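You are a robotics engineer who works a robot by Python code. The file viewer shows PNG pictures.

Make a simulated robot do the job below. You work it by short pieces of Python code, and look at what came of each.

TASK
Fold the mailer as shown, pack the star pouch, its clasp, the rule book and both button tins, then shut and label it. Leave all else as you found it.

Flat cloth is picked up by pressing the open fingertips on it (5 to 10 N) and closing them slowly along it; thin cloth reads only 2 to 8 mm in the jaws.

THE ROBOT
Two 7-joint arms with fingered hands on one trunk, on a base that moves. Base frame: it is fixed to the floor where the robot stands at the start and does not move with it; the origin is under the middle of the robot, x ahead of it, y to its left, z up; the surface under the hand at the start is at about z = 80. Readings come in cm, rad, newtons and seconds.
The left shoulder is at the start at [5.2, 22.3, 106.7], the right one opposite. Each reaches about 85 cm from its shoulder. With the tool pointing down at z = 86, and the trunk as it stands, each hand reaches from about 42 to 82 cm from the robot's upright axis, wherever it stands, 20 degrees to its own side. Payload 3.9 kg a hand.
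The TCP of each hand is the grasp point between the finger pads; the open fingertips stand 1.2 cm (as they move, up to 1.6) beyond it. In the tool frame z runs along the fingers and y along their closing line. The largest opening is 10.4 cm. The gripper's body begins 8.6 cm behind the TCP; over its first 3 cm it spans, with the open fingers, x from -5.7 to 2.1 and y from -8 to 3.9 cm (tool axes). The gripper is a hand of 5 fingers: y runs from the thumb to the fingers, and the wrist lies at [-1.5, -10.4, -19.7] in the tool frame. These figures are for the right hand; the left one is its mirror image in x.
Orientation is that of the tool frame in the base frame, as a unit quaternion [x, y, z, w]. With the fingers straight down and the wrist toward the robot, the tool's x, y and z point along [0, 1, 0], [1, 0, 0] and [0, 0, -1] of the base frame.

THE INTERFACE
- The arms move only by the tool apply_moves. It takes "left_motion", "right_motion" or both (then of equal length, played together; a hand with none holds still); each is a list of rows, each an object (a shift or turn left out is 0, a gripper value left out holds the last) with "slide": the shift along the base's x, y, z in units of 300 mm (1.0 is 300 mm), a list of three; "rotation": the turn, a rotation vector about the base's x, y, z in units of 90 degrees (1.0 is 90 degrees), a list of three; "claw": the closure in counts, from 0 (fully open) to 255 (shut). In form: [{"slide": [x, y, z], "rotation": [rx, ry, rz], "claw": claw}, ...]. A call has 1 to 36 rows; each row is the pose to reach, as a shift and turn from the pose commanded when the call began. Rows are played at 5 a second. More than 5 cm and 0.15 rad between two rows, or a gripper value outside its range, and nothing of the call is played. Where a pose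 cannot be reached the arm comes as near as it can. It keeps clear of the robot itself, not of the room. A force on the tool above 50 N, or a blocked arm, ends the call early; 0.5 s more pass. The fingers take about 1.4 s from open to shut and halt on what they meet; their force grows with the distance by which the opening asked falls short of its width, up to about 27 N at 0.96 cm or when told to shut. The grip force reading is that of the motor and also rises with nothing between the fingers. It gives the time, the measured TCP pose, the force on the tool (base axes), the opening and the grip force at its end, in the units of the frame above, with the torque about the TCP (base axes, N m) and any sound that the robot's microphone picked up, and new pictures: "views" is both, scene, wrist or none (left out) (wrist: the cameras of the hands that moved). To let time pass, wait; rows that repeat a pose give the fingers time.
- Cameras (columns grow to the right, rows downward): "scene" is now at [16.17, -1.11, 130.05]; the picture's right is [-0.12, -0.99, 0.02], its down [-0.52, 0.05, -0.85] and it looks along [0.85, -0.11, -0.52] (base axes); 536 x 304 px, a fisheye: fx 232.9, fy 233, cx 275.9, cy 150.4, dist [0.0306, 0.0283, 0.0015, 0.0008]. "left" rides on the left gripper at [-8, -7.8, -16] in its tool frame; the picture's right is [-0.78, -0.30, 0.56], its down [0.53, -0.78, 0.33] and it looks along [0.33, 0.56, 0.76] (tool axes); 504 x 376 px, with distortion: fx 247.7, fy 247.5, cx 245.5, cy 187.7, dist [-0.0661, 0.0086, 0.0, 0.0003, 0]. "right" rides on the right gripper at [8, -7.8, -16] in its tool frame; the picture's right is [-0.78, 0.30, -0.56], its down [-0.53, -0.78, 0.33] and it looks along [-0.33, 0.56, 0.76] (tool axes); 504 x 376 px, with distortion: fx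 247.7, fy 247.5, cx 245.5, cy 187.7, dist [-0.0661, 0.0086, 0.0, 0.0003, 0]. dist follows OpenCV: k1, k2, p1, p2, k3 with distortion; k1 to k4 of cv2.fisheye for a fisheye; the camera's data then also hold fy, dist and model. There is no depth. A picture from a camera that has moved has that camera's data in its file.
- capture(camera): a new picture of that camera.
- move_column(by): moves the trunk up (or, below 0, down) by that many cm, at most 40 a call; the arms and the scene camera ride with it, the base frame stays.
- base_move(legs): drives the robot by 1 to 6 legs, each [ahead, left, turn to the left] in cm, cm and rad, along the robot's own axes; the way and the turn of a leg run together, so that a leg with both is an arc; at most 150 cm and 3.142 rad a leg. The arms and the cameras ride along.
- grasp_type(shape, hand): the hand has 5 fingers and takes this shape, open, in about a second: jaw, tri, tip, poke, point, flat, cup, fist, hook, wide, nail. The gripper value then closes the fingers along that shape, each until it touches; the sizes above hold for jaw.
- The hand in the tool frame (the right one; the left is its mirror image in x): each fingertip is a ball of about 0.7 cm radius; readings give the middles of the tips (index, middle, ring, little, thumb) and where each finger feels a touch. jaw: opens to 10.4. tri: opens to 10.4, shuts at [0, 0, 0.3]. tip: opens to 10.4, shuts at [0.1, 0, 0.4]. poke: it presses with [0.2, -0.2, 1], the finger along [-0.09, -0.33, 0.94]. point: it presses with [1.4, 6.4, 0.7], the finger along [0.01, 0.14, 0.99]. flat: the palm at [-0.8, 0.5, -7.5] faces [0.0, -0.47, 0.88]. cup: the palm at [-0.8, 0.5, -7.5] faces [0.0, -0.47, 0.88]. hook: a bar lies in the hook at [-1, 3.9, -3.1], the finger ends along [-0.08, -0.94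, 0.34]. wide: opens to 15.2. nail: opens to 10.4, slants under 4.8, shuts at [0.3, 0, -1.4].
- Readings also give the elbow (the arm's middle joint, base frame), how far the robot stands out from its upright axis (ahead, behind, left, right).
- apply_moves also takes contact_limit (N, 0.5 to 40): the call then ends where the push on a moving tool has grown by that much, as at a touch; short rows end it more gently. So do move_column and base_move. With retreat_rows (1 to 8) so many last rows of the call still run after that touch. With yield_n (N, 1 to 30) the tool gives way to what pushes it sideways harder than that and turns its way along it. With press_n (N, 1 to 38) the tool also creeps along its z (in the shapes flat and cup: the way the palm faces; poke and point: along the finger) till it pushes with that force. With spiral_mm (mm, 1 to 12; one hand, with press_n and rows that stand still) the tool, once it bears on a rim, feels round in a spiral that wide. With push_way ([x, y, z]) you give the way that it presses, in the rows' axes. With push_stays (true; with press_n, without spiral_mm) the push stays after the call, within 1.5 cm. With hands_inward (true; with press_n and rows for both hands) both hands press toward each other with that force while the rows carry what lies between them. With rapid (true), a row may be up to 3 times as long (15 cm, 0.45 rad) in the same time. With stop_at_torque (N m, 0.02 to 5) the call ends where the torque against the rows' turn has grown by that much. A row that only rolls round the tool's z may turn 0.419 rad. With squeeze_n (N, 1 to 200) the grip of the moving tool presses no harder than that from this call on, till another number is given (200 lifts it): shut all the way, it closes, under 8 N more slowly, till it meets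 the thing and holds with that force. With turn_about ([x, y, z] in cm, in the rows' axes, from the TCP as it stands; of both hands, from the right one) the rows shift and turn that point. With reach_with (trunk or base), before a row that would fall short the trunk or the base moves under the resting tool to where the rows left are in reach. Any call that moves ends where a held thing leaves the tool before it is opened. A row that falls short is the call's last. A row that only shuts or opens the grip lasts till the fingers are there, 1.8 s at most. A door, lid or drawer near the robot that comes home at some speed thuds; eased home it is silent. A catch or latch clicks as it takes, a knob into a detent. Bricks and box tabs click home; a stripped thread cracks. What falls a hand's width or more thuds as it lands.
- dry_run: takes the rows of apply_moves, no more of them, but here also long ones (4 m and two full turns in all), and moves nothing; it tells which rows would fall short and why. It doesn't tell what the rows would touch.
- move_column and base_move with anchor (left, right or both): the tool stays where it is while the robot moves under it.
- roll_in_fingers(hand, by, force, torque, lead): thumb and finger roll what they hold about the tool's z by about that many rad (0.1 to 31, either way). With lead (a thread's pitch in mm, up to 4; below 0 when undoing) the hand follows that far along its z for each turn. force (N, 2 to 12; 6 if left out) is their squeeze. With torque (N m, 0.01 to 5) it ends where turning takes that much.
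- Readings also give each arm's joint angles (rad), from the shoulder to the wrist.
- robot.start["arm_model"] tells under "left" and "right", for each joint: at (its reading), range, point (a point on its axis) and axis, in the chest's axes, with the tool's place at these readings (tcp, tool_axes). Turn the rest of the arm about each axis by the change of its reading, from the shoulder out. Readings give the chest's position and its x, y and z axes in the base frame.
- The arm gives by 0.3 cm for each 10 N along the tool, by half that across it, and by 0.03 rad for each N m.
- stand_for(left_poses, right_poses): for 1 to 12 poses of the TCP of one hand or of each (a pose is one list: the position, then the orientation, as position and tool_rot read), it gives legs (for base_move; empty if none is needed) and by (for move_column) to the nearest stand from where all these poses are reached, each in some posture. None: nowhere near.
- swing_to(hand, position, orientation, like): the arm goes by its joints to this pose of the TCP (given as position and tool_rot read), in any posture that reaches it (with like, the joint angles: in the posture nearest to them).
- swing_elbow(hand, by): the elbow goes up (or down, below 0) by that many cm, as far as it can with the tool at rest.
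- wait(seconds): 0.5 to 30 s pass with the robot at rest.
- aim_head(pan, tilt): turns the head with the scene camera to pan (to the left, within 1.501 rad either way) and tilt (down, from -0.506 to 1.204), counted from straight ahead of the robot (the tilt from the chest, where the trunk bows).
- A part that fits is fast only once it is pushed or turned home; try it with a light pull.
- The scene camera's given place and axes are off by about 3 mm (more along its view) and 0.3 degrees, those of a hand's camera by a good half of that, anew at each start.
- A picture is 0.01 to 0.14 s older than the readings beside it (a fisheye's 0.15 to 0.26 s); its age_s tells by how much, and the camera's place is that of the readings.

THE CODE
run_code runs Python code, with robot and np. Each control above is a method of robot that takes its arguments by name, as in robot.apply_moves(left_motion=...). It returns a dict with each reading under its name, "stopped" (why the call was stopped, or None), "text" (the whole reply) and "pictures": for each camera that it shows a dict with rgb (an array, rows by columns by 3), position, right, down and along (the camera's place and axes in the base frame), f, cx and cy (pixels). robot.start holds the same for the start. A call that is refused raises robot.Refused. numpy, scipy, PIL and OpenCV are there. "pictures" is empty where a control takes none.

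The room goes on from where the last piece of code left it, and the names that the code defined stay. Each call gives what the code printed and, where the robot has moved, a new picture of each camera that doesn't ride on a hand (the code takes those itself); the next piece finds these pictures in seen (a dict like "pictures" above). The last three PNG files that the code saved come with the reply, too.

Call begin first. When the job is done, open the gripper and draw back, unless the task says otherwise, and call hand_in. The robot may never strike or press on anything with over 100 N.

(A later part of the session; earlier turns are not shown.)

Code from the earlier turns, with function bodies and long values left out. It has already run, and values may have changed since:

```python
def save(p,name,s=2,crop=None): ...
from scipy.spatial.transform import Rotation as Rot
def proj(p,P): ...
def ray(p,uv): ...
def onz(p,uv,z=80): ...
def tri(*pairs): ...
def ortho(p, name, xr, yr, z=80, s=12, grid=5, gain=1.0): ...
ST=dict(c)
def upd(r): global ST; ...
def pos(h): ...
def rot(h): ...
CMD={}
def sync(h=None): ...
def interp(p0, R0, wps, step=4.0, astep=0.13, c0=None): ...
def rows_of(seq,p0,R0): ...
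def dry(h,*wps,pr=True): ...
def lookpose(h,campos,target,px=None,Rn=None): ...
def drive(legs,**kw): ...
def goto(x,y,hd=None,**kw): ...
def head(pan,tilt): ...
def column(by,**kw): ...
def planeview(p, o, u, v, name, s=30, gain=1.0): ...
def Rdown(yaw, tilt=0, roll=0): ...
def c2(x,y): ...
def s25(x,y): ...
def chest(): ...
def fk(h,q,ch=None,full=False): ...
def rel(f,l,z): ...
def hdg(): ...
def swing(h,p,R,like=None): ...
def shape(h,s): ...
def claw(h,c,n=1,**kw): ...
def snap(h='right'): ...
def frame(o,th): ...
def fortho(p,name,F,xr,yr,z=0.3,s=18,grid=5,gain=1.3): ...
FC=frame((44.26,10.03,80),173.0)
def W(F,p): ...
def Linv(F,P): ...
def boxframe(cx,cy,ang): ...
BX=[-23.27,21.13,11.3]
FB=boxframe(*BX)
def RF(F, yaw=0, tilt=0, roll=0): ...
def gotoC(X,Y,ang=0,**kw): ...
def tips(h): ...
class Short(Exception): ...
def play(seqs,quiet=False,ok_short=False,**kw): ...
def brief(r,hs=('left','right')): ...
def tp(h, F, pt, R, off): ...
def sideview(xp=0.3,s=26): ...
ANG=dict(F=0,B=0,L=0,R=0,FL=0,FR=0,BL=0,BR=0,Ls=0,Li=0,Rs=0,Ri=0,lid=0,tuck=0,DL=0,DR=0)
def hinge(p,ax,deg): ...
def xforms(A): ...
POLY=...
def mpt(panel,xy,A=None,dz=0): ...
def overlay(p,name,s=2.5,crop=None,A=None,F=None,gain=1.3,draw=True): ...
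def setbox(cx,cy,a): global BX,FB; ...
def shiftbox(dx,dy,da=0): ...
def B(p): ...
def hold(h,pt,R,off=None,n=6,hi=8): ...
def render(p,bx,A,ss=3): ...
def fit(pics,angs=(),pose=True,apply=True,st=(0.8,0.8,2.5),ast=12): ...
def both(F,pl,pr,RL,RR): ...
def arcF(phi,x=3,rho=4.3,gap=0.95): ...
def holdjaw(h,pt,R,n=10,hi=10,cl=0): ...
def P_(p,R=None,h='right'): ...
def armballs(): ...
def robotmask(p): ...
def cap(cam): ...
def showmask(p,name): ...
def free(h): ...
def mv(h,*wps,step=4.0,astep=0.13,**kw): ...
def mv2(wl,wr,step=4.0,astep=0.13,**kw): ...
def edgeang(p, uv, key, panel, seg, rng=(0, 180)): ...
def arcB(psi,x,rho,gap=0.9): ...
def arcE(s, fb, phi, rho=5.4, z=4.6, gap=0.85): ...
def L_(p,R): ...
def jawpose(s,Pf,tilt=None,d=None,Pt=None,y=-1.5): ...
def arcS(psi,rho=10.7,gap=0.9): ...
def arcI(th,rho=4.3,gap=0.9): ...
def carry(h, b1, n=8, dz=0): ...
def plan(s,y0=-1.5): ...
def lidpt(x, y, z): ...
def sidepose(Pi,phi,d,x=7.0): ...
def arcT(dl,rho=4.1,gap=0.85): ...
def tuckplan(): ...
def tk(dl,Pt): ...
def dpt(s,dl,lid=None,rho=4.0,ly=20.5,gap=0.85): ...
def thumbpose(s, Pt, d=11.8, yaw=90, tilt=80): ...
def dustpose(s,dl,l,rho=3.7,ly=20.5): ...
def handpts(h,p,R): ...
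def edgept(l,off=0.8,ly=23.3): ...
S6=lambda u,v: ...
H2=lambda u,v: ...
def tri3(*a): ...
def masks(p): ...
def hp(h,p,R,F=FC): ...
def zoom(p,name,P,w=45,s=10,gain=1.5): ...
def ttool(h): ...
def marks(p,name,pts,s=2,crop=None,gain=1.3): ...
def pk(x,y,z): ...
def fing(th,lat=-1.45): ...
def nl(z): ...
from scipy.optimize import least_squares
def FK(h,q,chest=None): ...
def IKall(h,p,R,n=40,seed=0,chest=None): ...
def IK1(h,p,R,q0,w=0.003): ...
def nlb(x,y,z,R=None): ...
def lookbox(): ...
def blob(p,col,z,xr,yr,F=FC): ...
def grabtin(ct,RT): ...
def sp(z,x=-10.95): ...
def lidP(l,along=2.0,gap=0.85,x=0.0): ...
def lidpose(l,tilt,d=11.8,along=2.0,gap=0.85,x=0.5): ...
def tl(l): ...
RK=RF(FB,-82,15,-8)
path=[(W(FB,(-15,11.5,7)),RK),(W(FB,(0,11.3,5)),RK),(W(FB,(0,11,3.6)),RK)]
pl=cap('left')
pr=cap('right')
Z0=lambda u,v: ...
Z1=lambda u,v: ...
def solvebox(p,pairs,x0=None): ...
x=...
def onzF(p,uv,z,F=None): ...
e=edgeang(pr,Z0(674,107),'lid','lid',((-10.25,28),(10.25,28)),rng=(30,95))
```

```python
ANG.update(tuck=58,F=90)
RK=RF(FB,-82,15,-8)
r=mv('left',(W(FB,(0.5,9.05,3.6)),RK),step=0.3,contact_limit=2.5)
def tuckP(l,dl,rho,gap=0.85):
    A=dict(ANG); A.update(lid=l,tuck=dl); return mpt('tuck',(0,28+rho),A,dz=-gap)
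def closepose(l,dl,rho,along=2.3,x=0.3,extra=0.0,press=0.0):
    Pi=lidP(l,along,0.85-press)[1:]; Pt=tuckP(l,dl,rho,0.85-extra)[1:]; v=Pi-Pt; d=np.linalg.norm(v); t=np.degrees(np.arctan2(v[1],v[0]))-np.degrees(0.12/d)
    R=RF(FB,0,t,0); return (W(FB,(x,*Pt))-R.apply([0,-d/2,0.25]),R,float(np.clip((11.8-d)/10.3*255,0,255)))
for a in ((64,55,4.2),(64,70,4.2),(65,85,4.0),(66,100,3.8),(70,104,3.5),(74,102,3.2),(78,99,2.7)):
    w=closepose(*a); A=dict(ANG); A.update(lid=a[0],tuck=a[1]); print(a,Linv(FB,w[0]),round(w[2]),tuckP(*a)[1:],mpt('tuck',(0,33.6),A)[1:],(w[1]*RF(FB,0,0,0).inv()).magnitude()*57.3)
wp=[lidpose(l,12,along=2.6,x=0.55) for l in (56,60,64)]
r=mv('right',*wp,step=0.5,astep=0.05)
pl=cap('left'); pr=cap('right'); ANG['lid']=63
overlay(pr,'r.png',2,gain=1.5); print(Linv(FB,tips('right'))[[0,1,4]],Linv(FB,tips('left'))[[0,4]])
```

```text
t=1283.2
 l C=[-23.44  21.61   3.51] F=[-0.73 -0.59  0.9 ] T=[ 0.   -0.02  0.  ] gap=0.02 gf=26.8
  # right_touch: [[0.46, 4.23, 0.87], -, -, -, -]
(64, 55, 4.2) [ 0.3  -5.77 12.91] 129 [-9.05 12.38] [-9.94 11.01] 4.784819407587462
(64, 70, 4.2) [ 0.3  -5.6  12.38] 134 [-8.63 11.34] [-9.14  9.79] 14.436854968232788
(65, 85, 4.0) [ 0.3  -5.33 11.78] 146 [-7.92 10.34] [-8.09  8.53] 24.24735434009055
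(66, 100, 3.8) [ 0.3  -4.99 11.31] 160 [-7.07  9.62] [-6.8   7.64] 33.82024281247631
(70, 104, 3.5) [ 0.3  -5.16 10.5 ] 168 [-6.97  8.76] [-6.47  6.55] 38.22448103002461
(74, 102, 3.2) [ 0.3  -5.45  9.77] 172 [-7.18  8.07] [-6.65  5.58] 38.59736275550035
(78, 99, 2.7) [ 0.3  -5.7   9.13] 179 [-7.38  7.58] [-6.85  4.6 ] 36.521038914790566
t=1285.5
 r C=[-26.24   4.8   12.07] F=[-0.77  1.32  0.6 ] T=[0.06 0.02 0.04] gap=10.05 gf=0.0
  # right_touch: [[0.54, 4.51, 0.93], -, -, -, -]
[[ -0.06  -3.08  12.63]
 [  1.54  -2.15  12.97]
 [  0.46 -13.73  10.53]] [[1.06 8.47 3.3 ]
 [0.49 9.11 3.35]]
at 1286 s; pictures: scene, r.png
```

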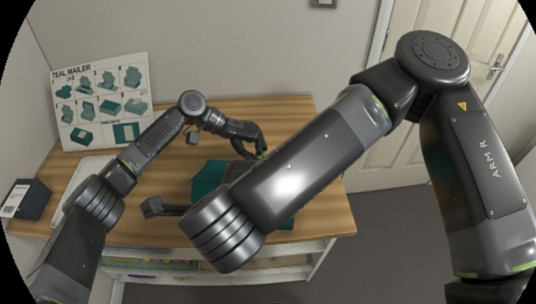

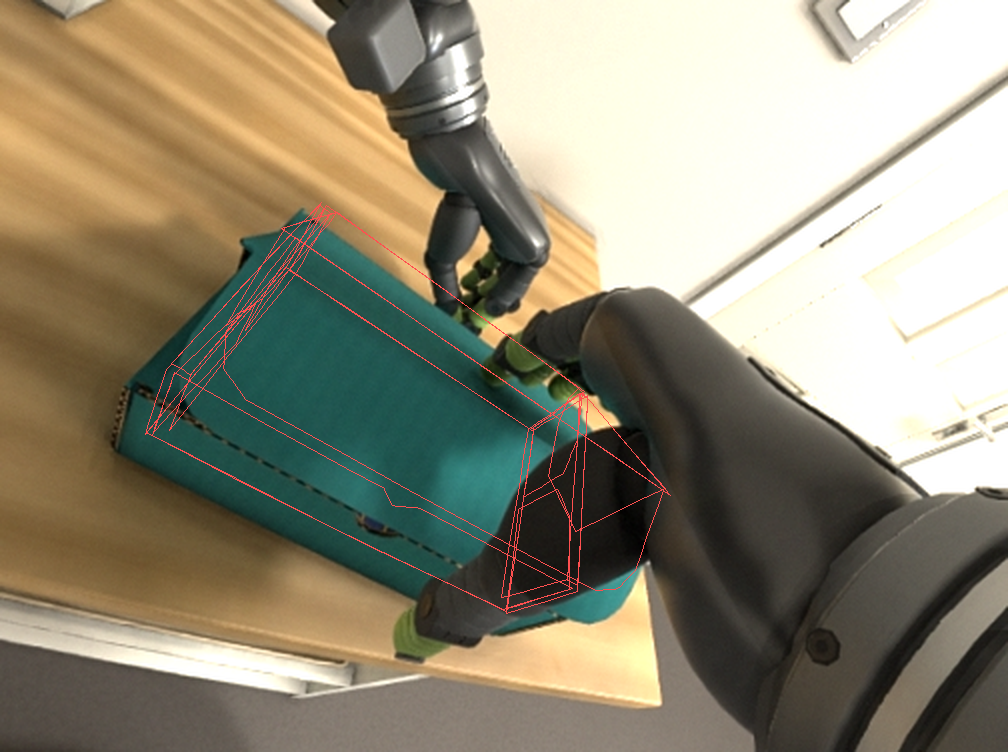

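```python
pl=cap('left'); pr=cap('right')
b0=list(BX); setbox(BX[0]-0.9,BX[1]-1.9,BX[2]); ANG['lid']=62
fit([pr],['lid'],pose=True,st=(0.5,0.5,1.5),ast=3)
overlay(pr,'r.png',2,gain=1.5); overlay(pr,'r0.png',7,crop=(45,95,195,245),gain=1.8,draw=False); overlay(pr,'r1.png',7,crop=(150,225,345,350),gain=1.8,draw=False)
print(Linv(FC,W(FB,np.array([[-11.4,-7.5,0],[11.4,-7.5,0]]))))
```

```text
fit [-26.13  11.35  -9.76] {'lid': np.float64(63.3)} cost 1823 -> 678
[[-38.64   5.89   0.  ]
 [-16.17   2.03   0.  ]]
at 1286 s; pictures: r.png, r0.png, r1.png
```

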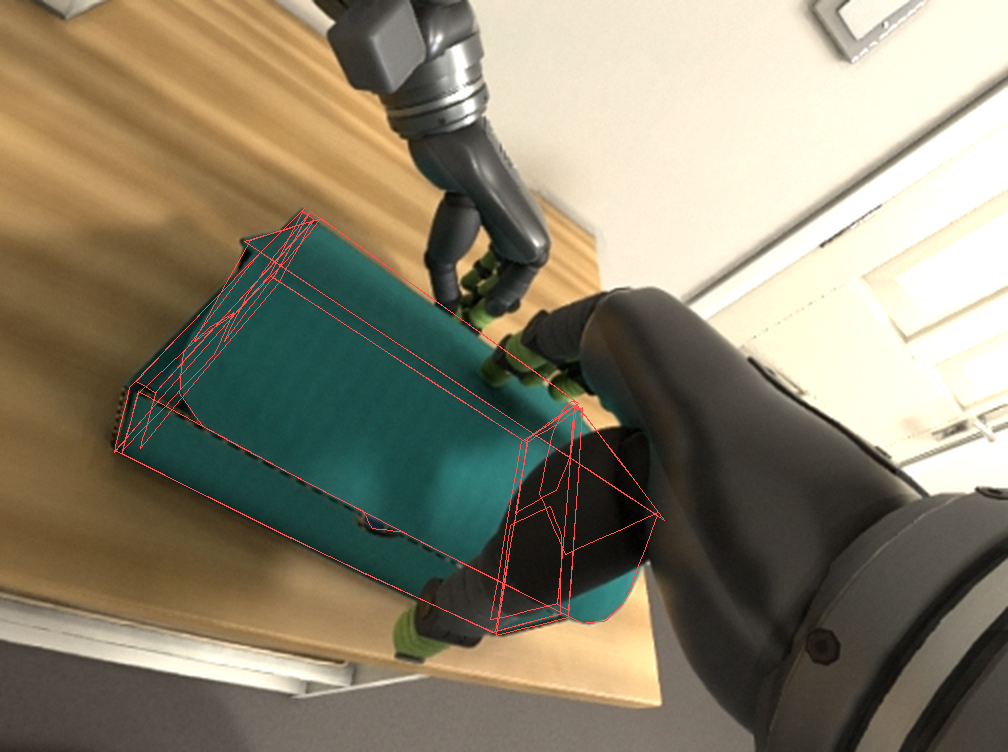

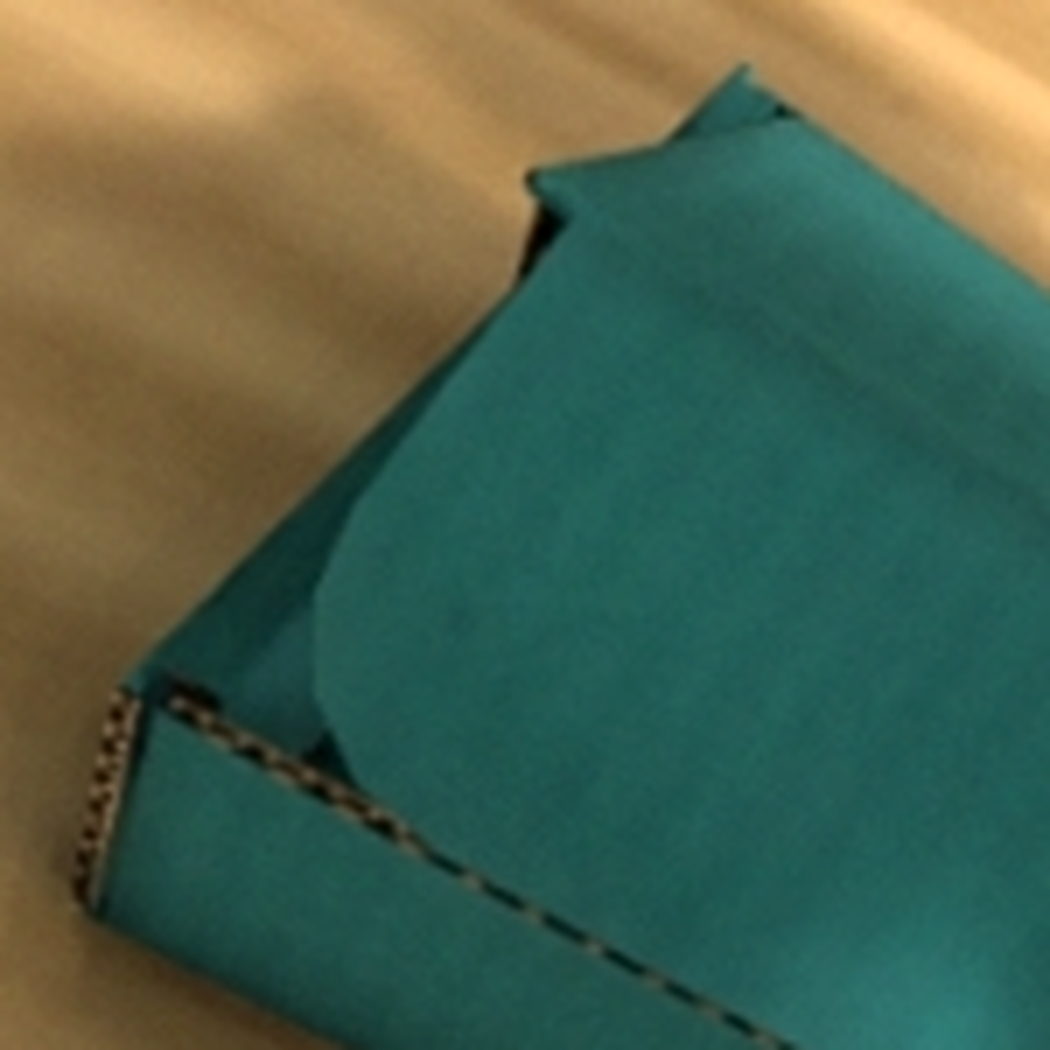

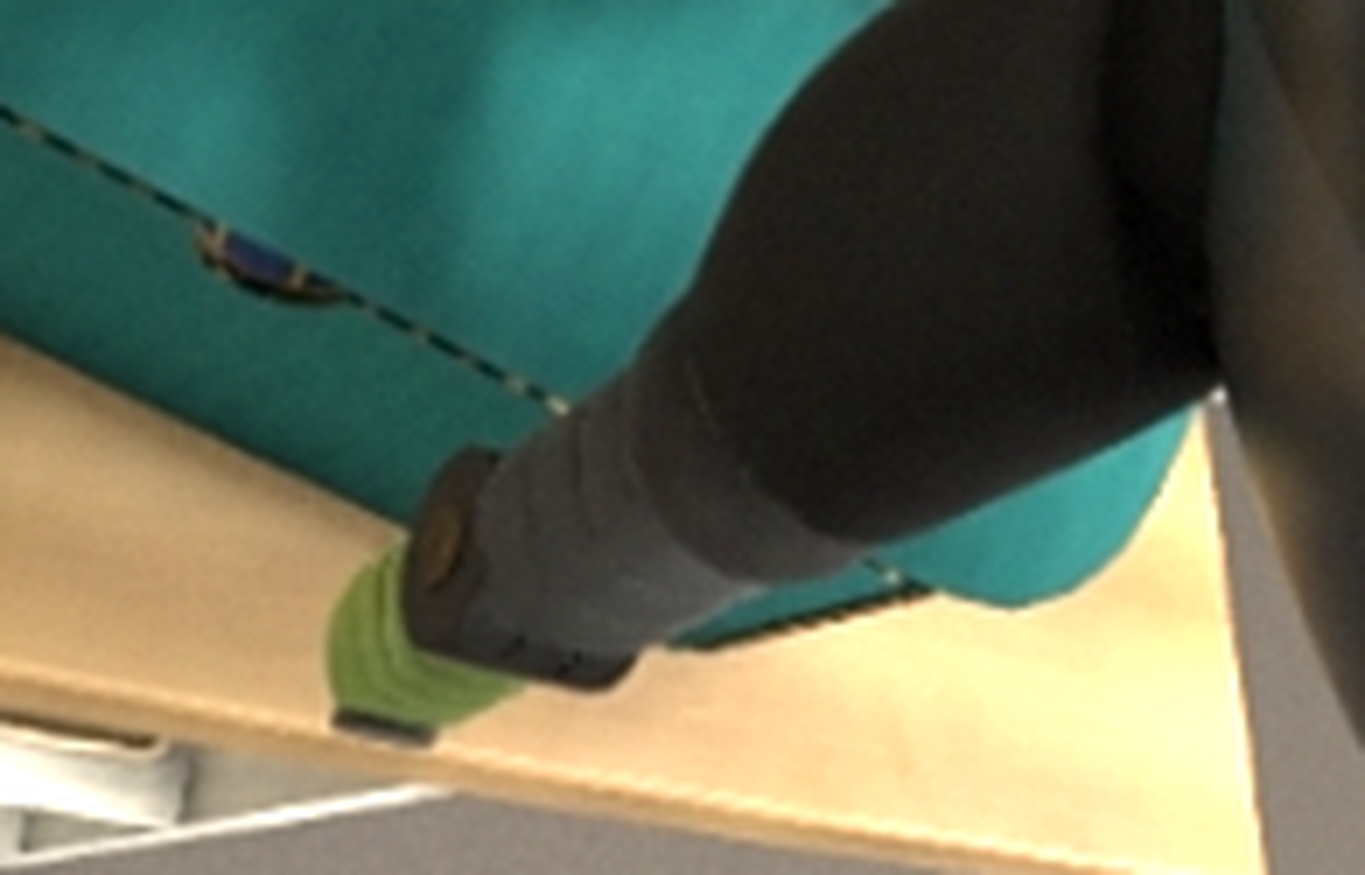

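```python
print(Linv(FB,tips('left'))[[0,4]],Linv(FB,tips('right'))[[0,1,4]])
w=closepose(63,50,4.3,along=3.0,x=0.9); 
r=mv('right',*[(CMD['right'][0]+(w[0]-CMD['right'][0])*t,Rot.from_rotvec((w[1]*CMD['right'][1].inv()).as_rotvec()*t)*CMD['right'][1],w[2]*t) for t in np.linspace(0,1,11)[1:]],step=1,astep=0.1)
print(Linv(FB,tips('right'))[[0,1,4]])
pr=cap('right'); overlay(pr,'r0.png',2,gain=1.5)
sh=Linv(FB,tips('left'))[0][1]-8.45; print('shift',sh)
c_=Linv(FC,W(FB,(0,sh,0))); setbox(c_[0],c_[1],BX[2])
wp=[closepose(*a,along=2.8,x=0.9)+(4,) for a in ((63,62,4.2),(64,75,4.2),(65,88,4.0),(66,100,3.8))]
r=mv('right',*wp,step=0.4,astep=0.05)
print(Linv(FB,tips('right'))[[0,1,4]],Linv(FB,tips('left'))[[0,4]],ST['left_contact_force'])
pr=cap('right'); ANG.update(lid=66,tuck=100); overlay(pr,'r.png',2,gain=1.5)
```

```text
[[ 1.5   9.97  3.3 ]
 [ 0.93 10.61  3.35]] [[  0.44  -1.59  12.63]
 [  2.03  -0.64  12.97]
 [  1.01 -12.23  10.53]]
t=1288.2
 r C=[-26.     5.93  13.18] F=[-0.47  0.55  0.1 ] T=[ 0.04 -0.01 -0.03] gap=8.6 gf=5.2
  # right_touch: [[0.58, 3.86, 0.88], -, -, -, -]
[[ 0.49 -1.1  12.49]
 [ 2.17 -0.27 12.64]
 [ 1.11 -9.81 12.78]]
shift 1.523962014028836
t=1290.4 STOP stopped in row 7 (right hand): the held thing left the tool; the comma
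 r C=[-25.89   7.27  12.81] F=[-0.48 -0.16  1.1 ] T=[ 0.01 -0.01 -0.04] gap=8.11 gf=5.4
  # right_touch: [[0.63, 3.51, 0.93], -, -, -, [-0.06, -3.98, 1.04]]
Traceback (most recent call last):
  File "code208", line 9, in <module>
    r=mv('right',*wp,step=0.4,astep=0.05)
  File "code61", line 6, in mv
    return play({h:interp(*CMD[h],wps,step,astep)},**kw)
  File "code41", line 19, in play
    brief(r,tuple(seqs)); raise Short()
                          ^^^^^^^^^^^^^
Short
at 1290 s; pictures: scene, r0.png
```

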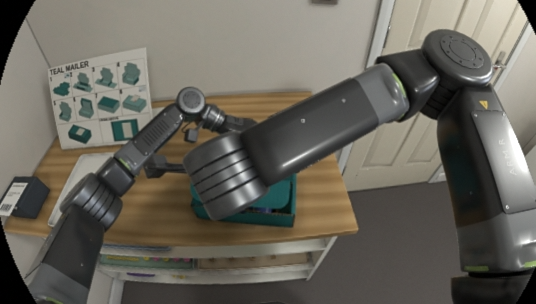

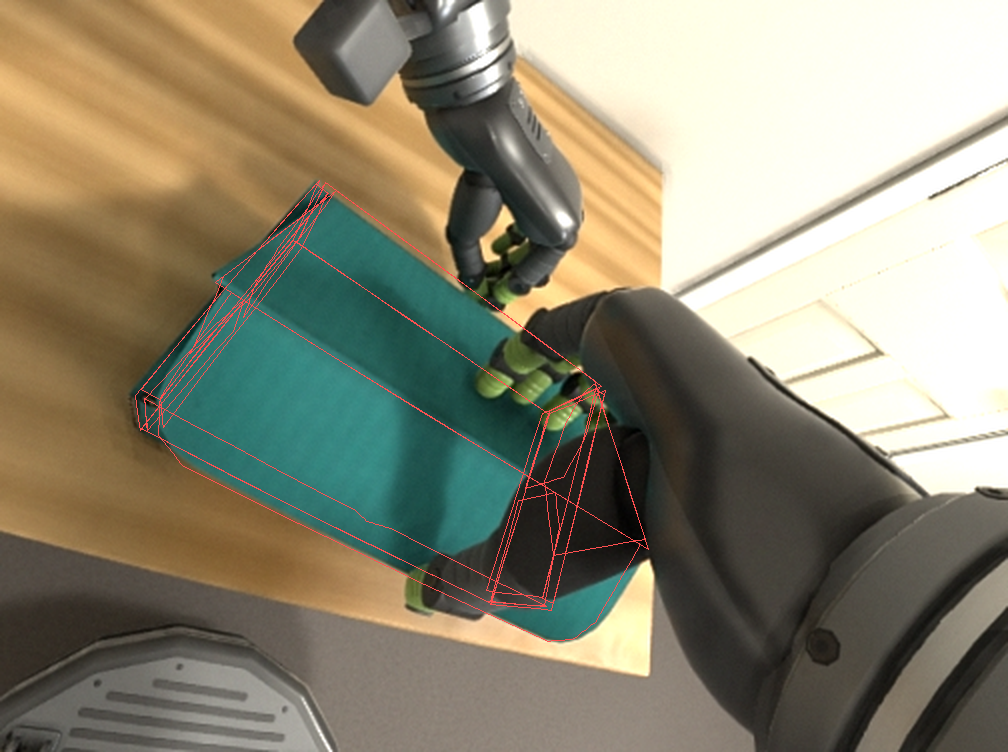

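```python
pr=cap('right'); pl=cap('left'); ANG.update(lid=63,tuck=58)
fit([pr],['lid','tuck'],pose=True,st=(0.5,0.5,1.5),ast=3)
overlay(pr,'r.png',2,gain=1.5); print(ttool('right').round(2),Linv(FB,tips('right'))[[0,1,4]],Linv(FB,tips('left'))[[0,4]]); print(ST['text'][:1500])
```

```text
fit [-26.11  11.64 -10.13] {'lid': np.float64(59.1), 'tuck': np.float64(70.0)} cost 4432 -> 1042
[[ 0.58  3.9   0.36]
 [-1.17  4.74  0.44]
 [-2.63  4.09  0.  ]
 [-4.34  4.21 -1.24]
 [ 0.05 -4.36  0.44]] [[ 0.37 -0.35 12.8 ]
 [ 2.11  0.51 12.79]
 [ 0.98 -8.56 11.99]] [[ 1.6   9.73  3.11]
 [ 1.03 10.37  3.16]]
time_s: 1290.4
left_position: [64.72, -14.24, 83.29]
left_tool_rot: [-0.653, 0.743, 0.146, -0.034]
left_contact_force: [0.5, -0.3, 0.0]
left_wrist_torque: [0.04, 0.01, -0.01]
left_finger_gap: 0.02
left_gripper_force: 26.7
left_shape: jaw
left_fingertips: [[-0.62, 0.37, 0.38], [0.92, 0.19, 0.33], [2.74, 0.42, -0.02], [4.22, 0.62, -1.21], [0.08, -0.04, 0.11]]
left_joint angles: [1.265, 0.333, -1.07, 1.112, 1.876, -1.244, -0.974]
left_elbow: [99.1, 2.84, 96.79]
right_position: [69.07, -0.34, 92.81]
right_tool_rot: [0.989, -0.144, -0.005, 0.044]
right_contact_force: [0.5, 0.1, 1.1]
right_wrist_torque: [-0.01, 0.01, -0.04]
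right_finger_gap: 8.11
right_gripper_force: 5.4
right_shape: jaw
right_fingertips: [[0.58, 3.9, 0.36], [-1.17, 4.74, 0.44], [-2.63, 4.09, 0.0], [-4.34, 4.21, -1.24], [0.05, -4.36, 0.44]]
right_touch: [[0.63, 3.51, 0.93], -, -, -, [-0.06, -3.98, 1.04]]
right_joint angles: [2.016, 0.176, -1.744, 2.131, 1.148, -1.684, 2.115]
right_elbow: [41.79, 8.07, 119.12]
right joints allow a turn about the tool's z of: [1.396, -4.712]
trunk travel left (down, up): [-20.9, 18.2]
robot x, y, heading: [71.97, 39.67, -1.698]
stands out: [64.2, 41.0, 39.4, 32.9]
chest position: [72.13, 39.4, 109.3]
chest axes: [[-0.1226, -0.9851, -0.1208], [0.9924, -0.1234, -0.0004], [-0.0145, -0.12, 0.9927]]
head pan, tilt: [-0.099, 0.698]
stopped in row 7 (right hand): the held thing left the tool; the commanded pose is now the measured one
at 1290 s; pictures: r.png
```

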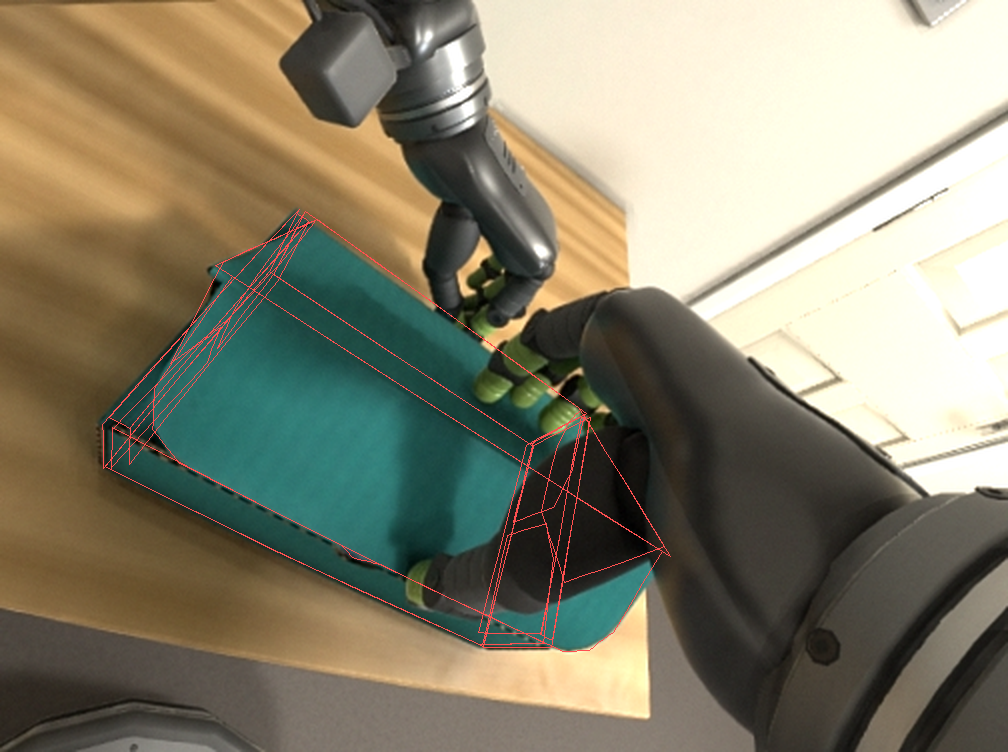

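```python
def fixedpose(l,dl,rho,x=0.9,extra=0.0,press=0.0):
    T=ttool('right'); ti,tt=T[0],T[4]; v0=(ti-tt)[1:]; d=np.linalg.norm(v0)
    Pt=tuckP(l,dl,rho,0.85-extra)[1:]
    al=np.linspace(0,12,241); Q=np.array([lidP(l,a,0.85-press)[1:] for a in al]); k=np.argmin(abs(np.linalg.norm(Q-Pt,axis=1)-d)); v=Q[k]-Pt
    t=np.degrees(np.arctan2(v[1],v[0])+np.arctan2(v0[1],v0[0]))
    R=RF(FB,0,t,0); return (W(FB,(x,*Pt))-R.apply(tt),R),(round(t,1),al[k])
def safe(h,*wps,**kw):
    # plays the waypoints one at a time; goes on after a "held thing left" stop
    for w in wps:
        for k in range(3):
            try: r=mv(h,w,quiet=True,**kw); break
            except Short:
                if 'held thing' not in str(ST.get('stopped')): raise
    return r
r=safe('right',(None,None,87,3)); print(ttool('right')[[0,1,4]],r['right_finger_gap'],r['right_gripper_force'])
sh=Linv(FB,tips('left'))[0][1]-8.45; print('shift',sh)
c_=Linv(FC,W(FB,(0,sh,0))); setbox(c_[0],c_[1],BX[2])
for a in ((61,72,4.2),(63,82,4.1),(64,92,4.0)):
    w,inf=fixedpose(*a); r=safe('right',w,step=0.35,astep=0.05); print(a,inf,Linv(FB,tips('right'))[[0,4]][:,1:].ravel(),np.array(r['right_contact_force'])@FB[1],np.array(r['left_contact_force'])@FB[1],r['right_finger_gap'])
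pr=cap('right'); ANG.update(lid=64,tuck=90)
fit([pr],['lid'],pose=True,st=(0.5,0.5,1.5),ast=3)
overlay(pr,'r.png',2,gain=1.5); print(Linv(FB,tips('right'))[[0,1,4]],Linv(FB,tips('left'))[[0,4]])
```

```text
[[ 0.58  3.9   0.36]
 [-1.11  4.57  0.4 ]
 [ 0.15 -4.34  0.42]] 7.83 5.1
shift 1.2701007236641786
(61, 72, 4.2) (np.float64(1.0), np.float64(4.75)) [-0.54 12.24 -7.87 12.01] [-0.76 -1.28  2.5 ] [-0.01 -0.63 -0.2 ] 6.76
t=1294.4 STOP stopped in row 4 (right hand): the held thing left the tool; the comma
 r C=[-25.51   8.63  12.36] F=[-0.21 -0.73  0.8 ] T=[-0.02  0.05 -0.01] gap=7.03 gf=0.1
  # right_touch: [-, -, -, -, [0.03, -3.89, 0.83]]
(63, 82, 4.1) (np.float64(10.0), np.float64(4.15)) [-0.02 12.29 -8.28 10.9 ] [ 1.   -1.89  1.4 ] [ 0.34 -0.42 -0.8 ] 7.04
(64, 92, 4.0) (np.float64(6.8), np.float64(6.1000000000000005)) [ 0.66 11.21 -7.72 10.26] [-0.08 -2.12  1.4 ] [0.13 1.61 1.6 ] 7.0
fit [-25.88  13.1   -9.81] {'lid': np.float64(66.2)} cost 1343 -> 919
[[ 0.41  0.45 11.21]
 [ 2.21  0.5  11.16]
 [ 0.96 -7.93 10.26]] [[1.67 8.25 3.13]
 [1.11 8.89 3.18]]
at 1297 s; pictures: scene, r.png
```

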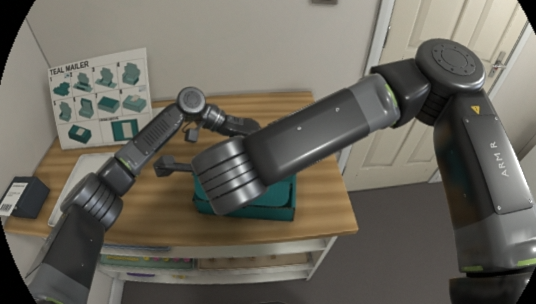

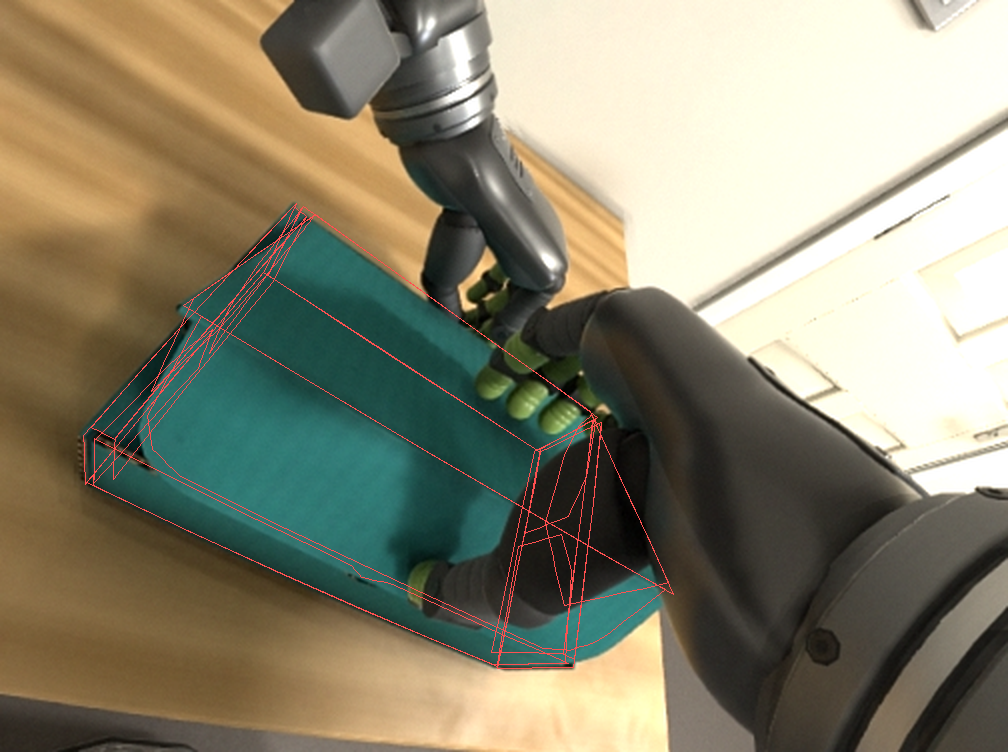

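```python
def stepto(*a,**k):
    w,inf=fixedpose(*a,**k); r=safe('right',w+(None,3),step=0.3,astep=0.05); print(a,inf,Linv(FB,tips('right'))[[0,4]][:,1:].ravel(),np.array(r['right_contact_force'])@FB[1],np.array(r['left_contact_force'])@FB[1],r['right_finger_gap']); return r
stepto(65,96,3.9); stepto(65,106,3.8)
pr=cap('right'); ANG.update(lid=66,tuck=102)
fit([pr],['lid'],pose=True,st=(0.3,0.3,1.0),ast=3)
overlay(pr,'r.png',2,gain=1.5); overlay(pr,'r0.png',7,crop=(30,140,200,300),gain=2,draw=False); print(Linv(FB,tips('right'))[[0,1,4]],Linv(FB,tips('left'))[[0,4]])
```

```text
(65, 96, 3.9) (np.float64(6.9), np.float64(6.5)) [ 1.02 10.85 -7.28  9.92] [-0.22 -3.41  0.6 ] [-0.66  2.52  0.1 ] 6.84
(65, 106, 3.8) (np.float64(7.0), np.float64(7.1000000000000005)) [ 1.55 10.6  -6.75  9.7 ] [ 0.93 -4.11  2.1 ] [ 0.38  3.25 -0.4 ] 7.06
fit [-25.9   13.09  -9.9 ] {'lid': np.float64(67.8)} cost 1046 -> 968
[[ 0.24  1.56 10.6 ]
 [ 2.04  1.62 10.55]
 [ 1.05 -6.74  9.7 ]] [[1.81 8.28 3.15]
 [1.11 8.94 3.18]]
at 1299 s; pictures: scene, r.png, r0.png
```

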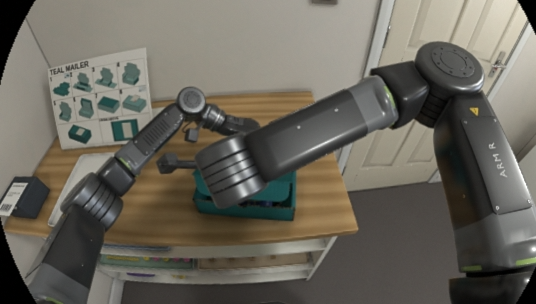

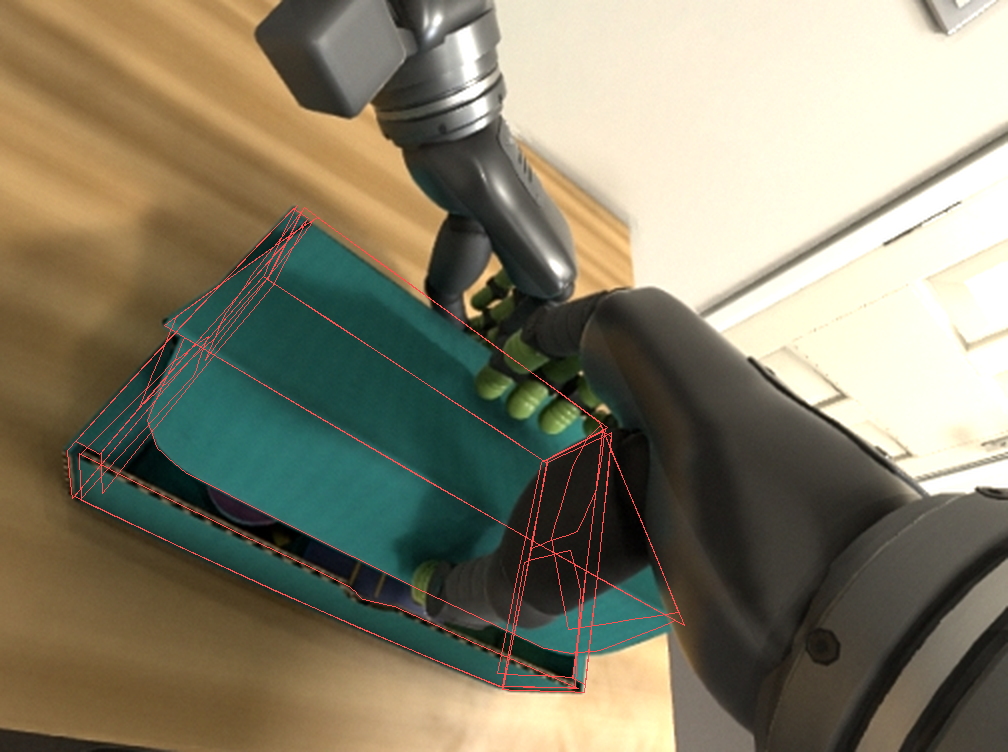

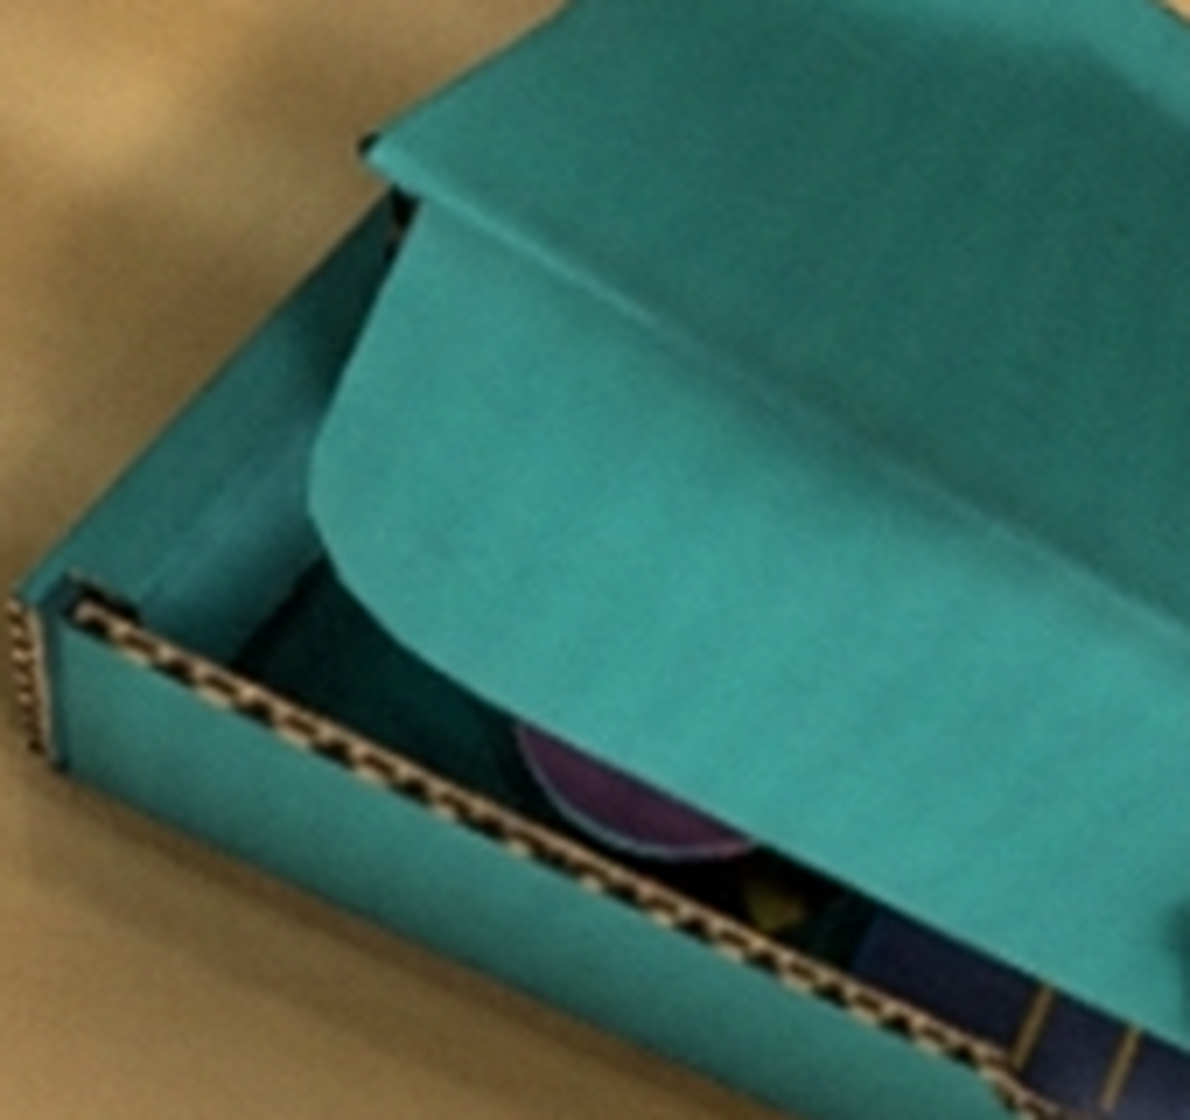

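```python
def abouthinge(h,deg):
    H=W(FB,mpt('lid',(0,13.5))); ax=FB[1][:,0]; Q=Rot.from_rotvec(ax*np.radians(deg)); p,R=CMD[h]
    return (H+Q.apply(p-H),Q*R)
sync('right')
w=abouthinge('right',8.5); print(Linv(FB,w[0]+w[1].apply(ttool('right')[[0,4]])))
r=safe('right',w+(None,3),step=0.25,astep=0.02)
print(Linv(FB,tips('right'))[[0,4]][:,1:].ravel(),np.array(r['right_contact_force'])@FB[1],np.array(r['left_contact_force'])@FB[1])
pr=cap('right'); ANG.update(lid=76,tuck=101)
fit([pr],['lid'],pose=True,st=(0.3,0.3,1.0),ast=3)
overlay(pr,'r.png',2,gain=1.5); overlay(pr,'r0.png',7,crop=(30,140,200,300),gain=2,draw=False)
```

```text
[[ 0.24  0.99  9.64]
 [ 1.05 -7.08  7.52]]
[ 0.93  9.63 -7.07  7.44] [ 0.33 -3.14  1.  ] [-0.3   3.04  0.1 ]
fit [-26.04  13.09 -10.16] {'lid': np.float64(78.1)} cost 1115 -> 915
at 1301 s; pictures: scene, r.png, r0.png
```

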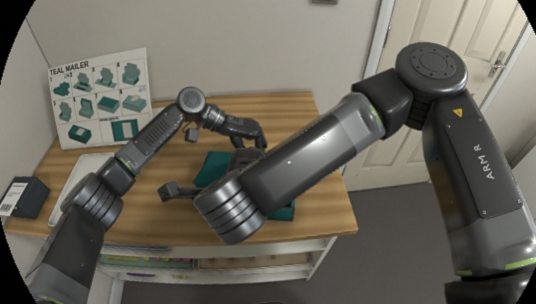

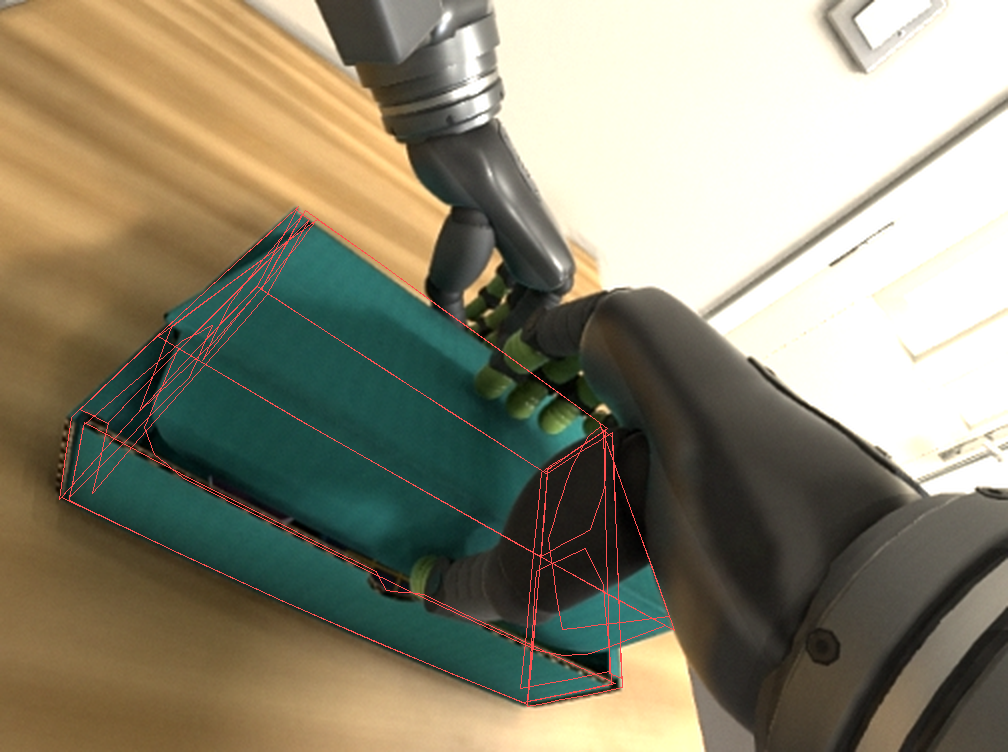

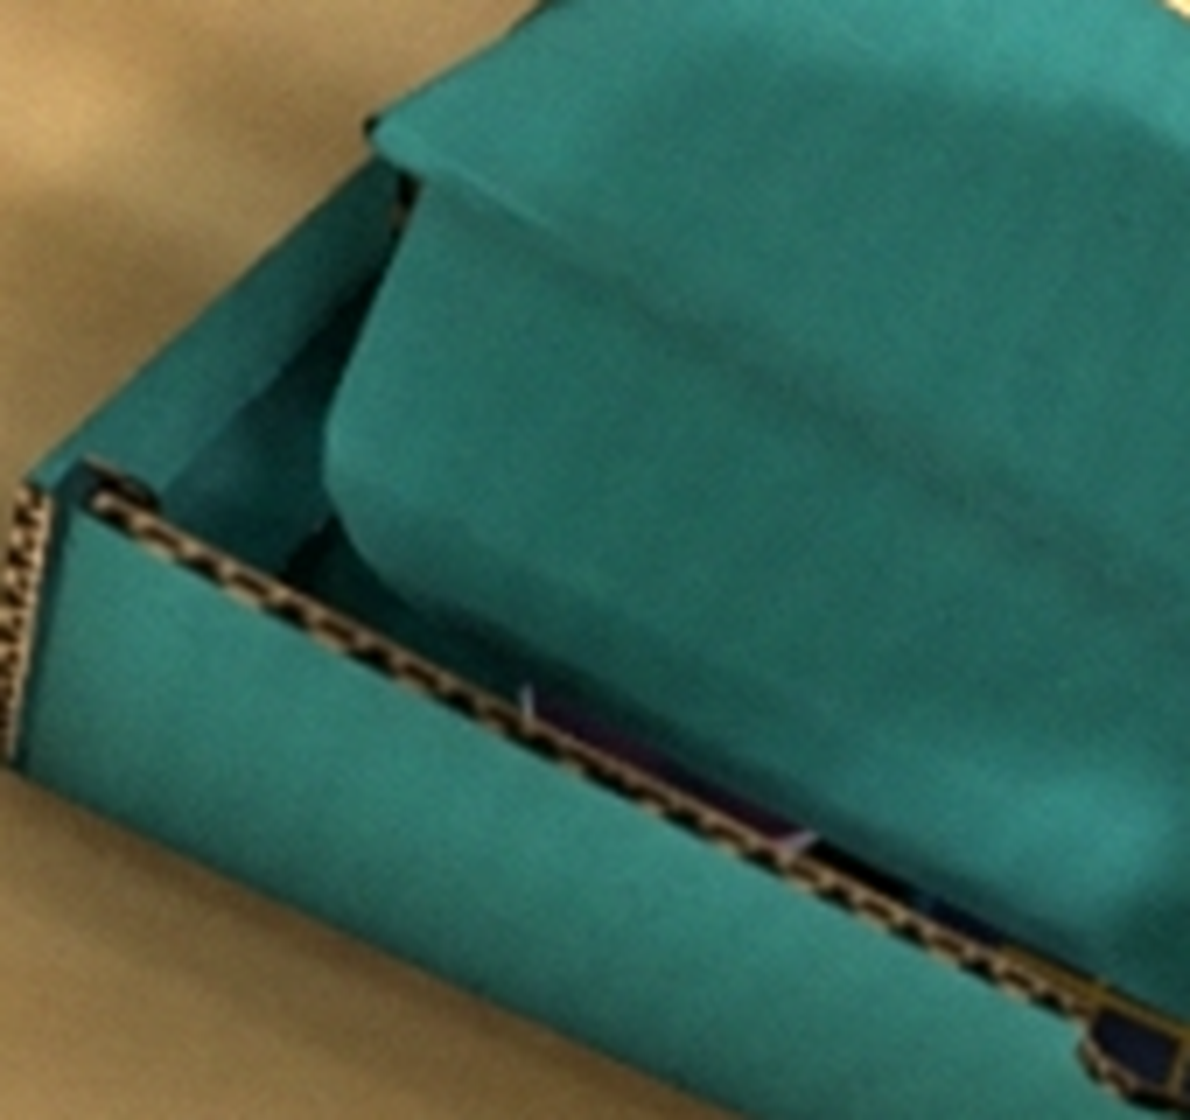

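```python
import inspect
print(handpts('right',pos('right'),rot('right')))
print(handpts('left',pos('left'),rot('left')))
pr=cap('right'); pl=cap('left'); ps=cap('scene')
save(pr,'r.png'); save(pl,'l.png'); save(ps,'s.png')
print(BX, ANG)
```

```text
[[  0.28   2.73  10.19]
 [  3.69   2.8   10.49]
 [  5.21   2.02  12.24]
 [  1.04  -8.74   7.08]
 [  6.72   1.76  14.33]
 [ -1.48   1.64  14.37]
 [  6.68  -1.5   18.2 ]
 [ -1.11  -1.61  18.23]
 [  6.86 -13.77  17.88]
 [ -0.94 -13.88  17.92]
 [  2.76 -18.32  25.05]
 [ -6.8  -14.96  22.23]]
[[  6.96   9.25   4.58]
 [  6.47  12.63   4.41]
 [  5.42  14.22   5.94]
 [ -4.43   7.68   1.48]
 [  4.89  15.94   7.81]
 [  6.12   7.91   8.96]
 [  1.62  15.89  11.67]
 [  2.79   8.26  12.77]
 [-10.5   14.    11.43]
 [ -9.33   6.37  12.52]
 [-14.42  10.21  19.13]
 [ -9.5    1.04  17.61]]
[np.float64(-26.038226495606718), np.float64(13.094592027974624), np.float64(-10.155210590275878)] {'F': 90, 'B': np.float64(86.6964847410386), 'L': 90, 'R': 90, 'FL': 93, 'FR': 92, 'BL': 93, 'BR': 92, 'Ls': 90, 'Li': 90, 'Rs': 90, 'Ri': 90, 'lid': np.float64(78.14185082696275), 'tuck': 101, 'DL': 88, 'DR': 100}
at 1301 s; pictures: r.png, l.png, s.png
```

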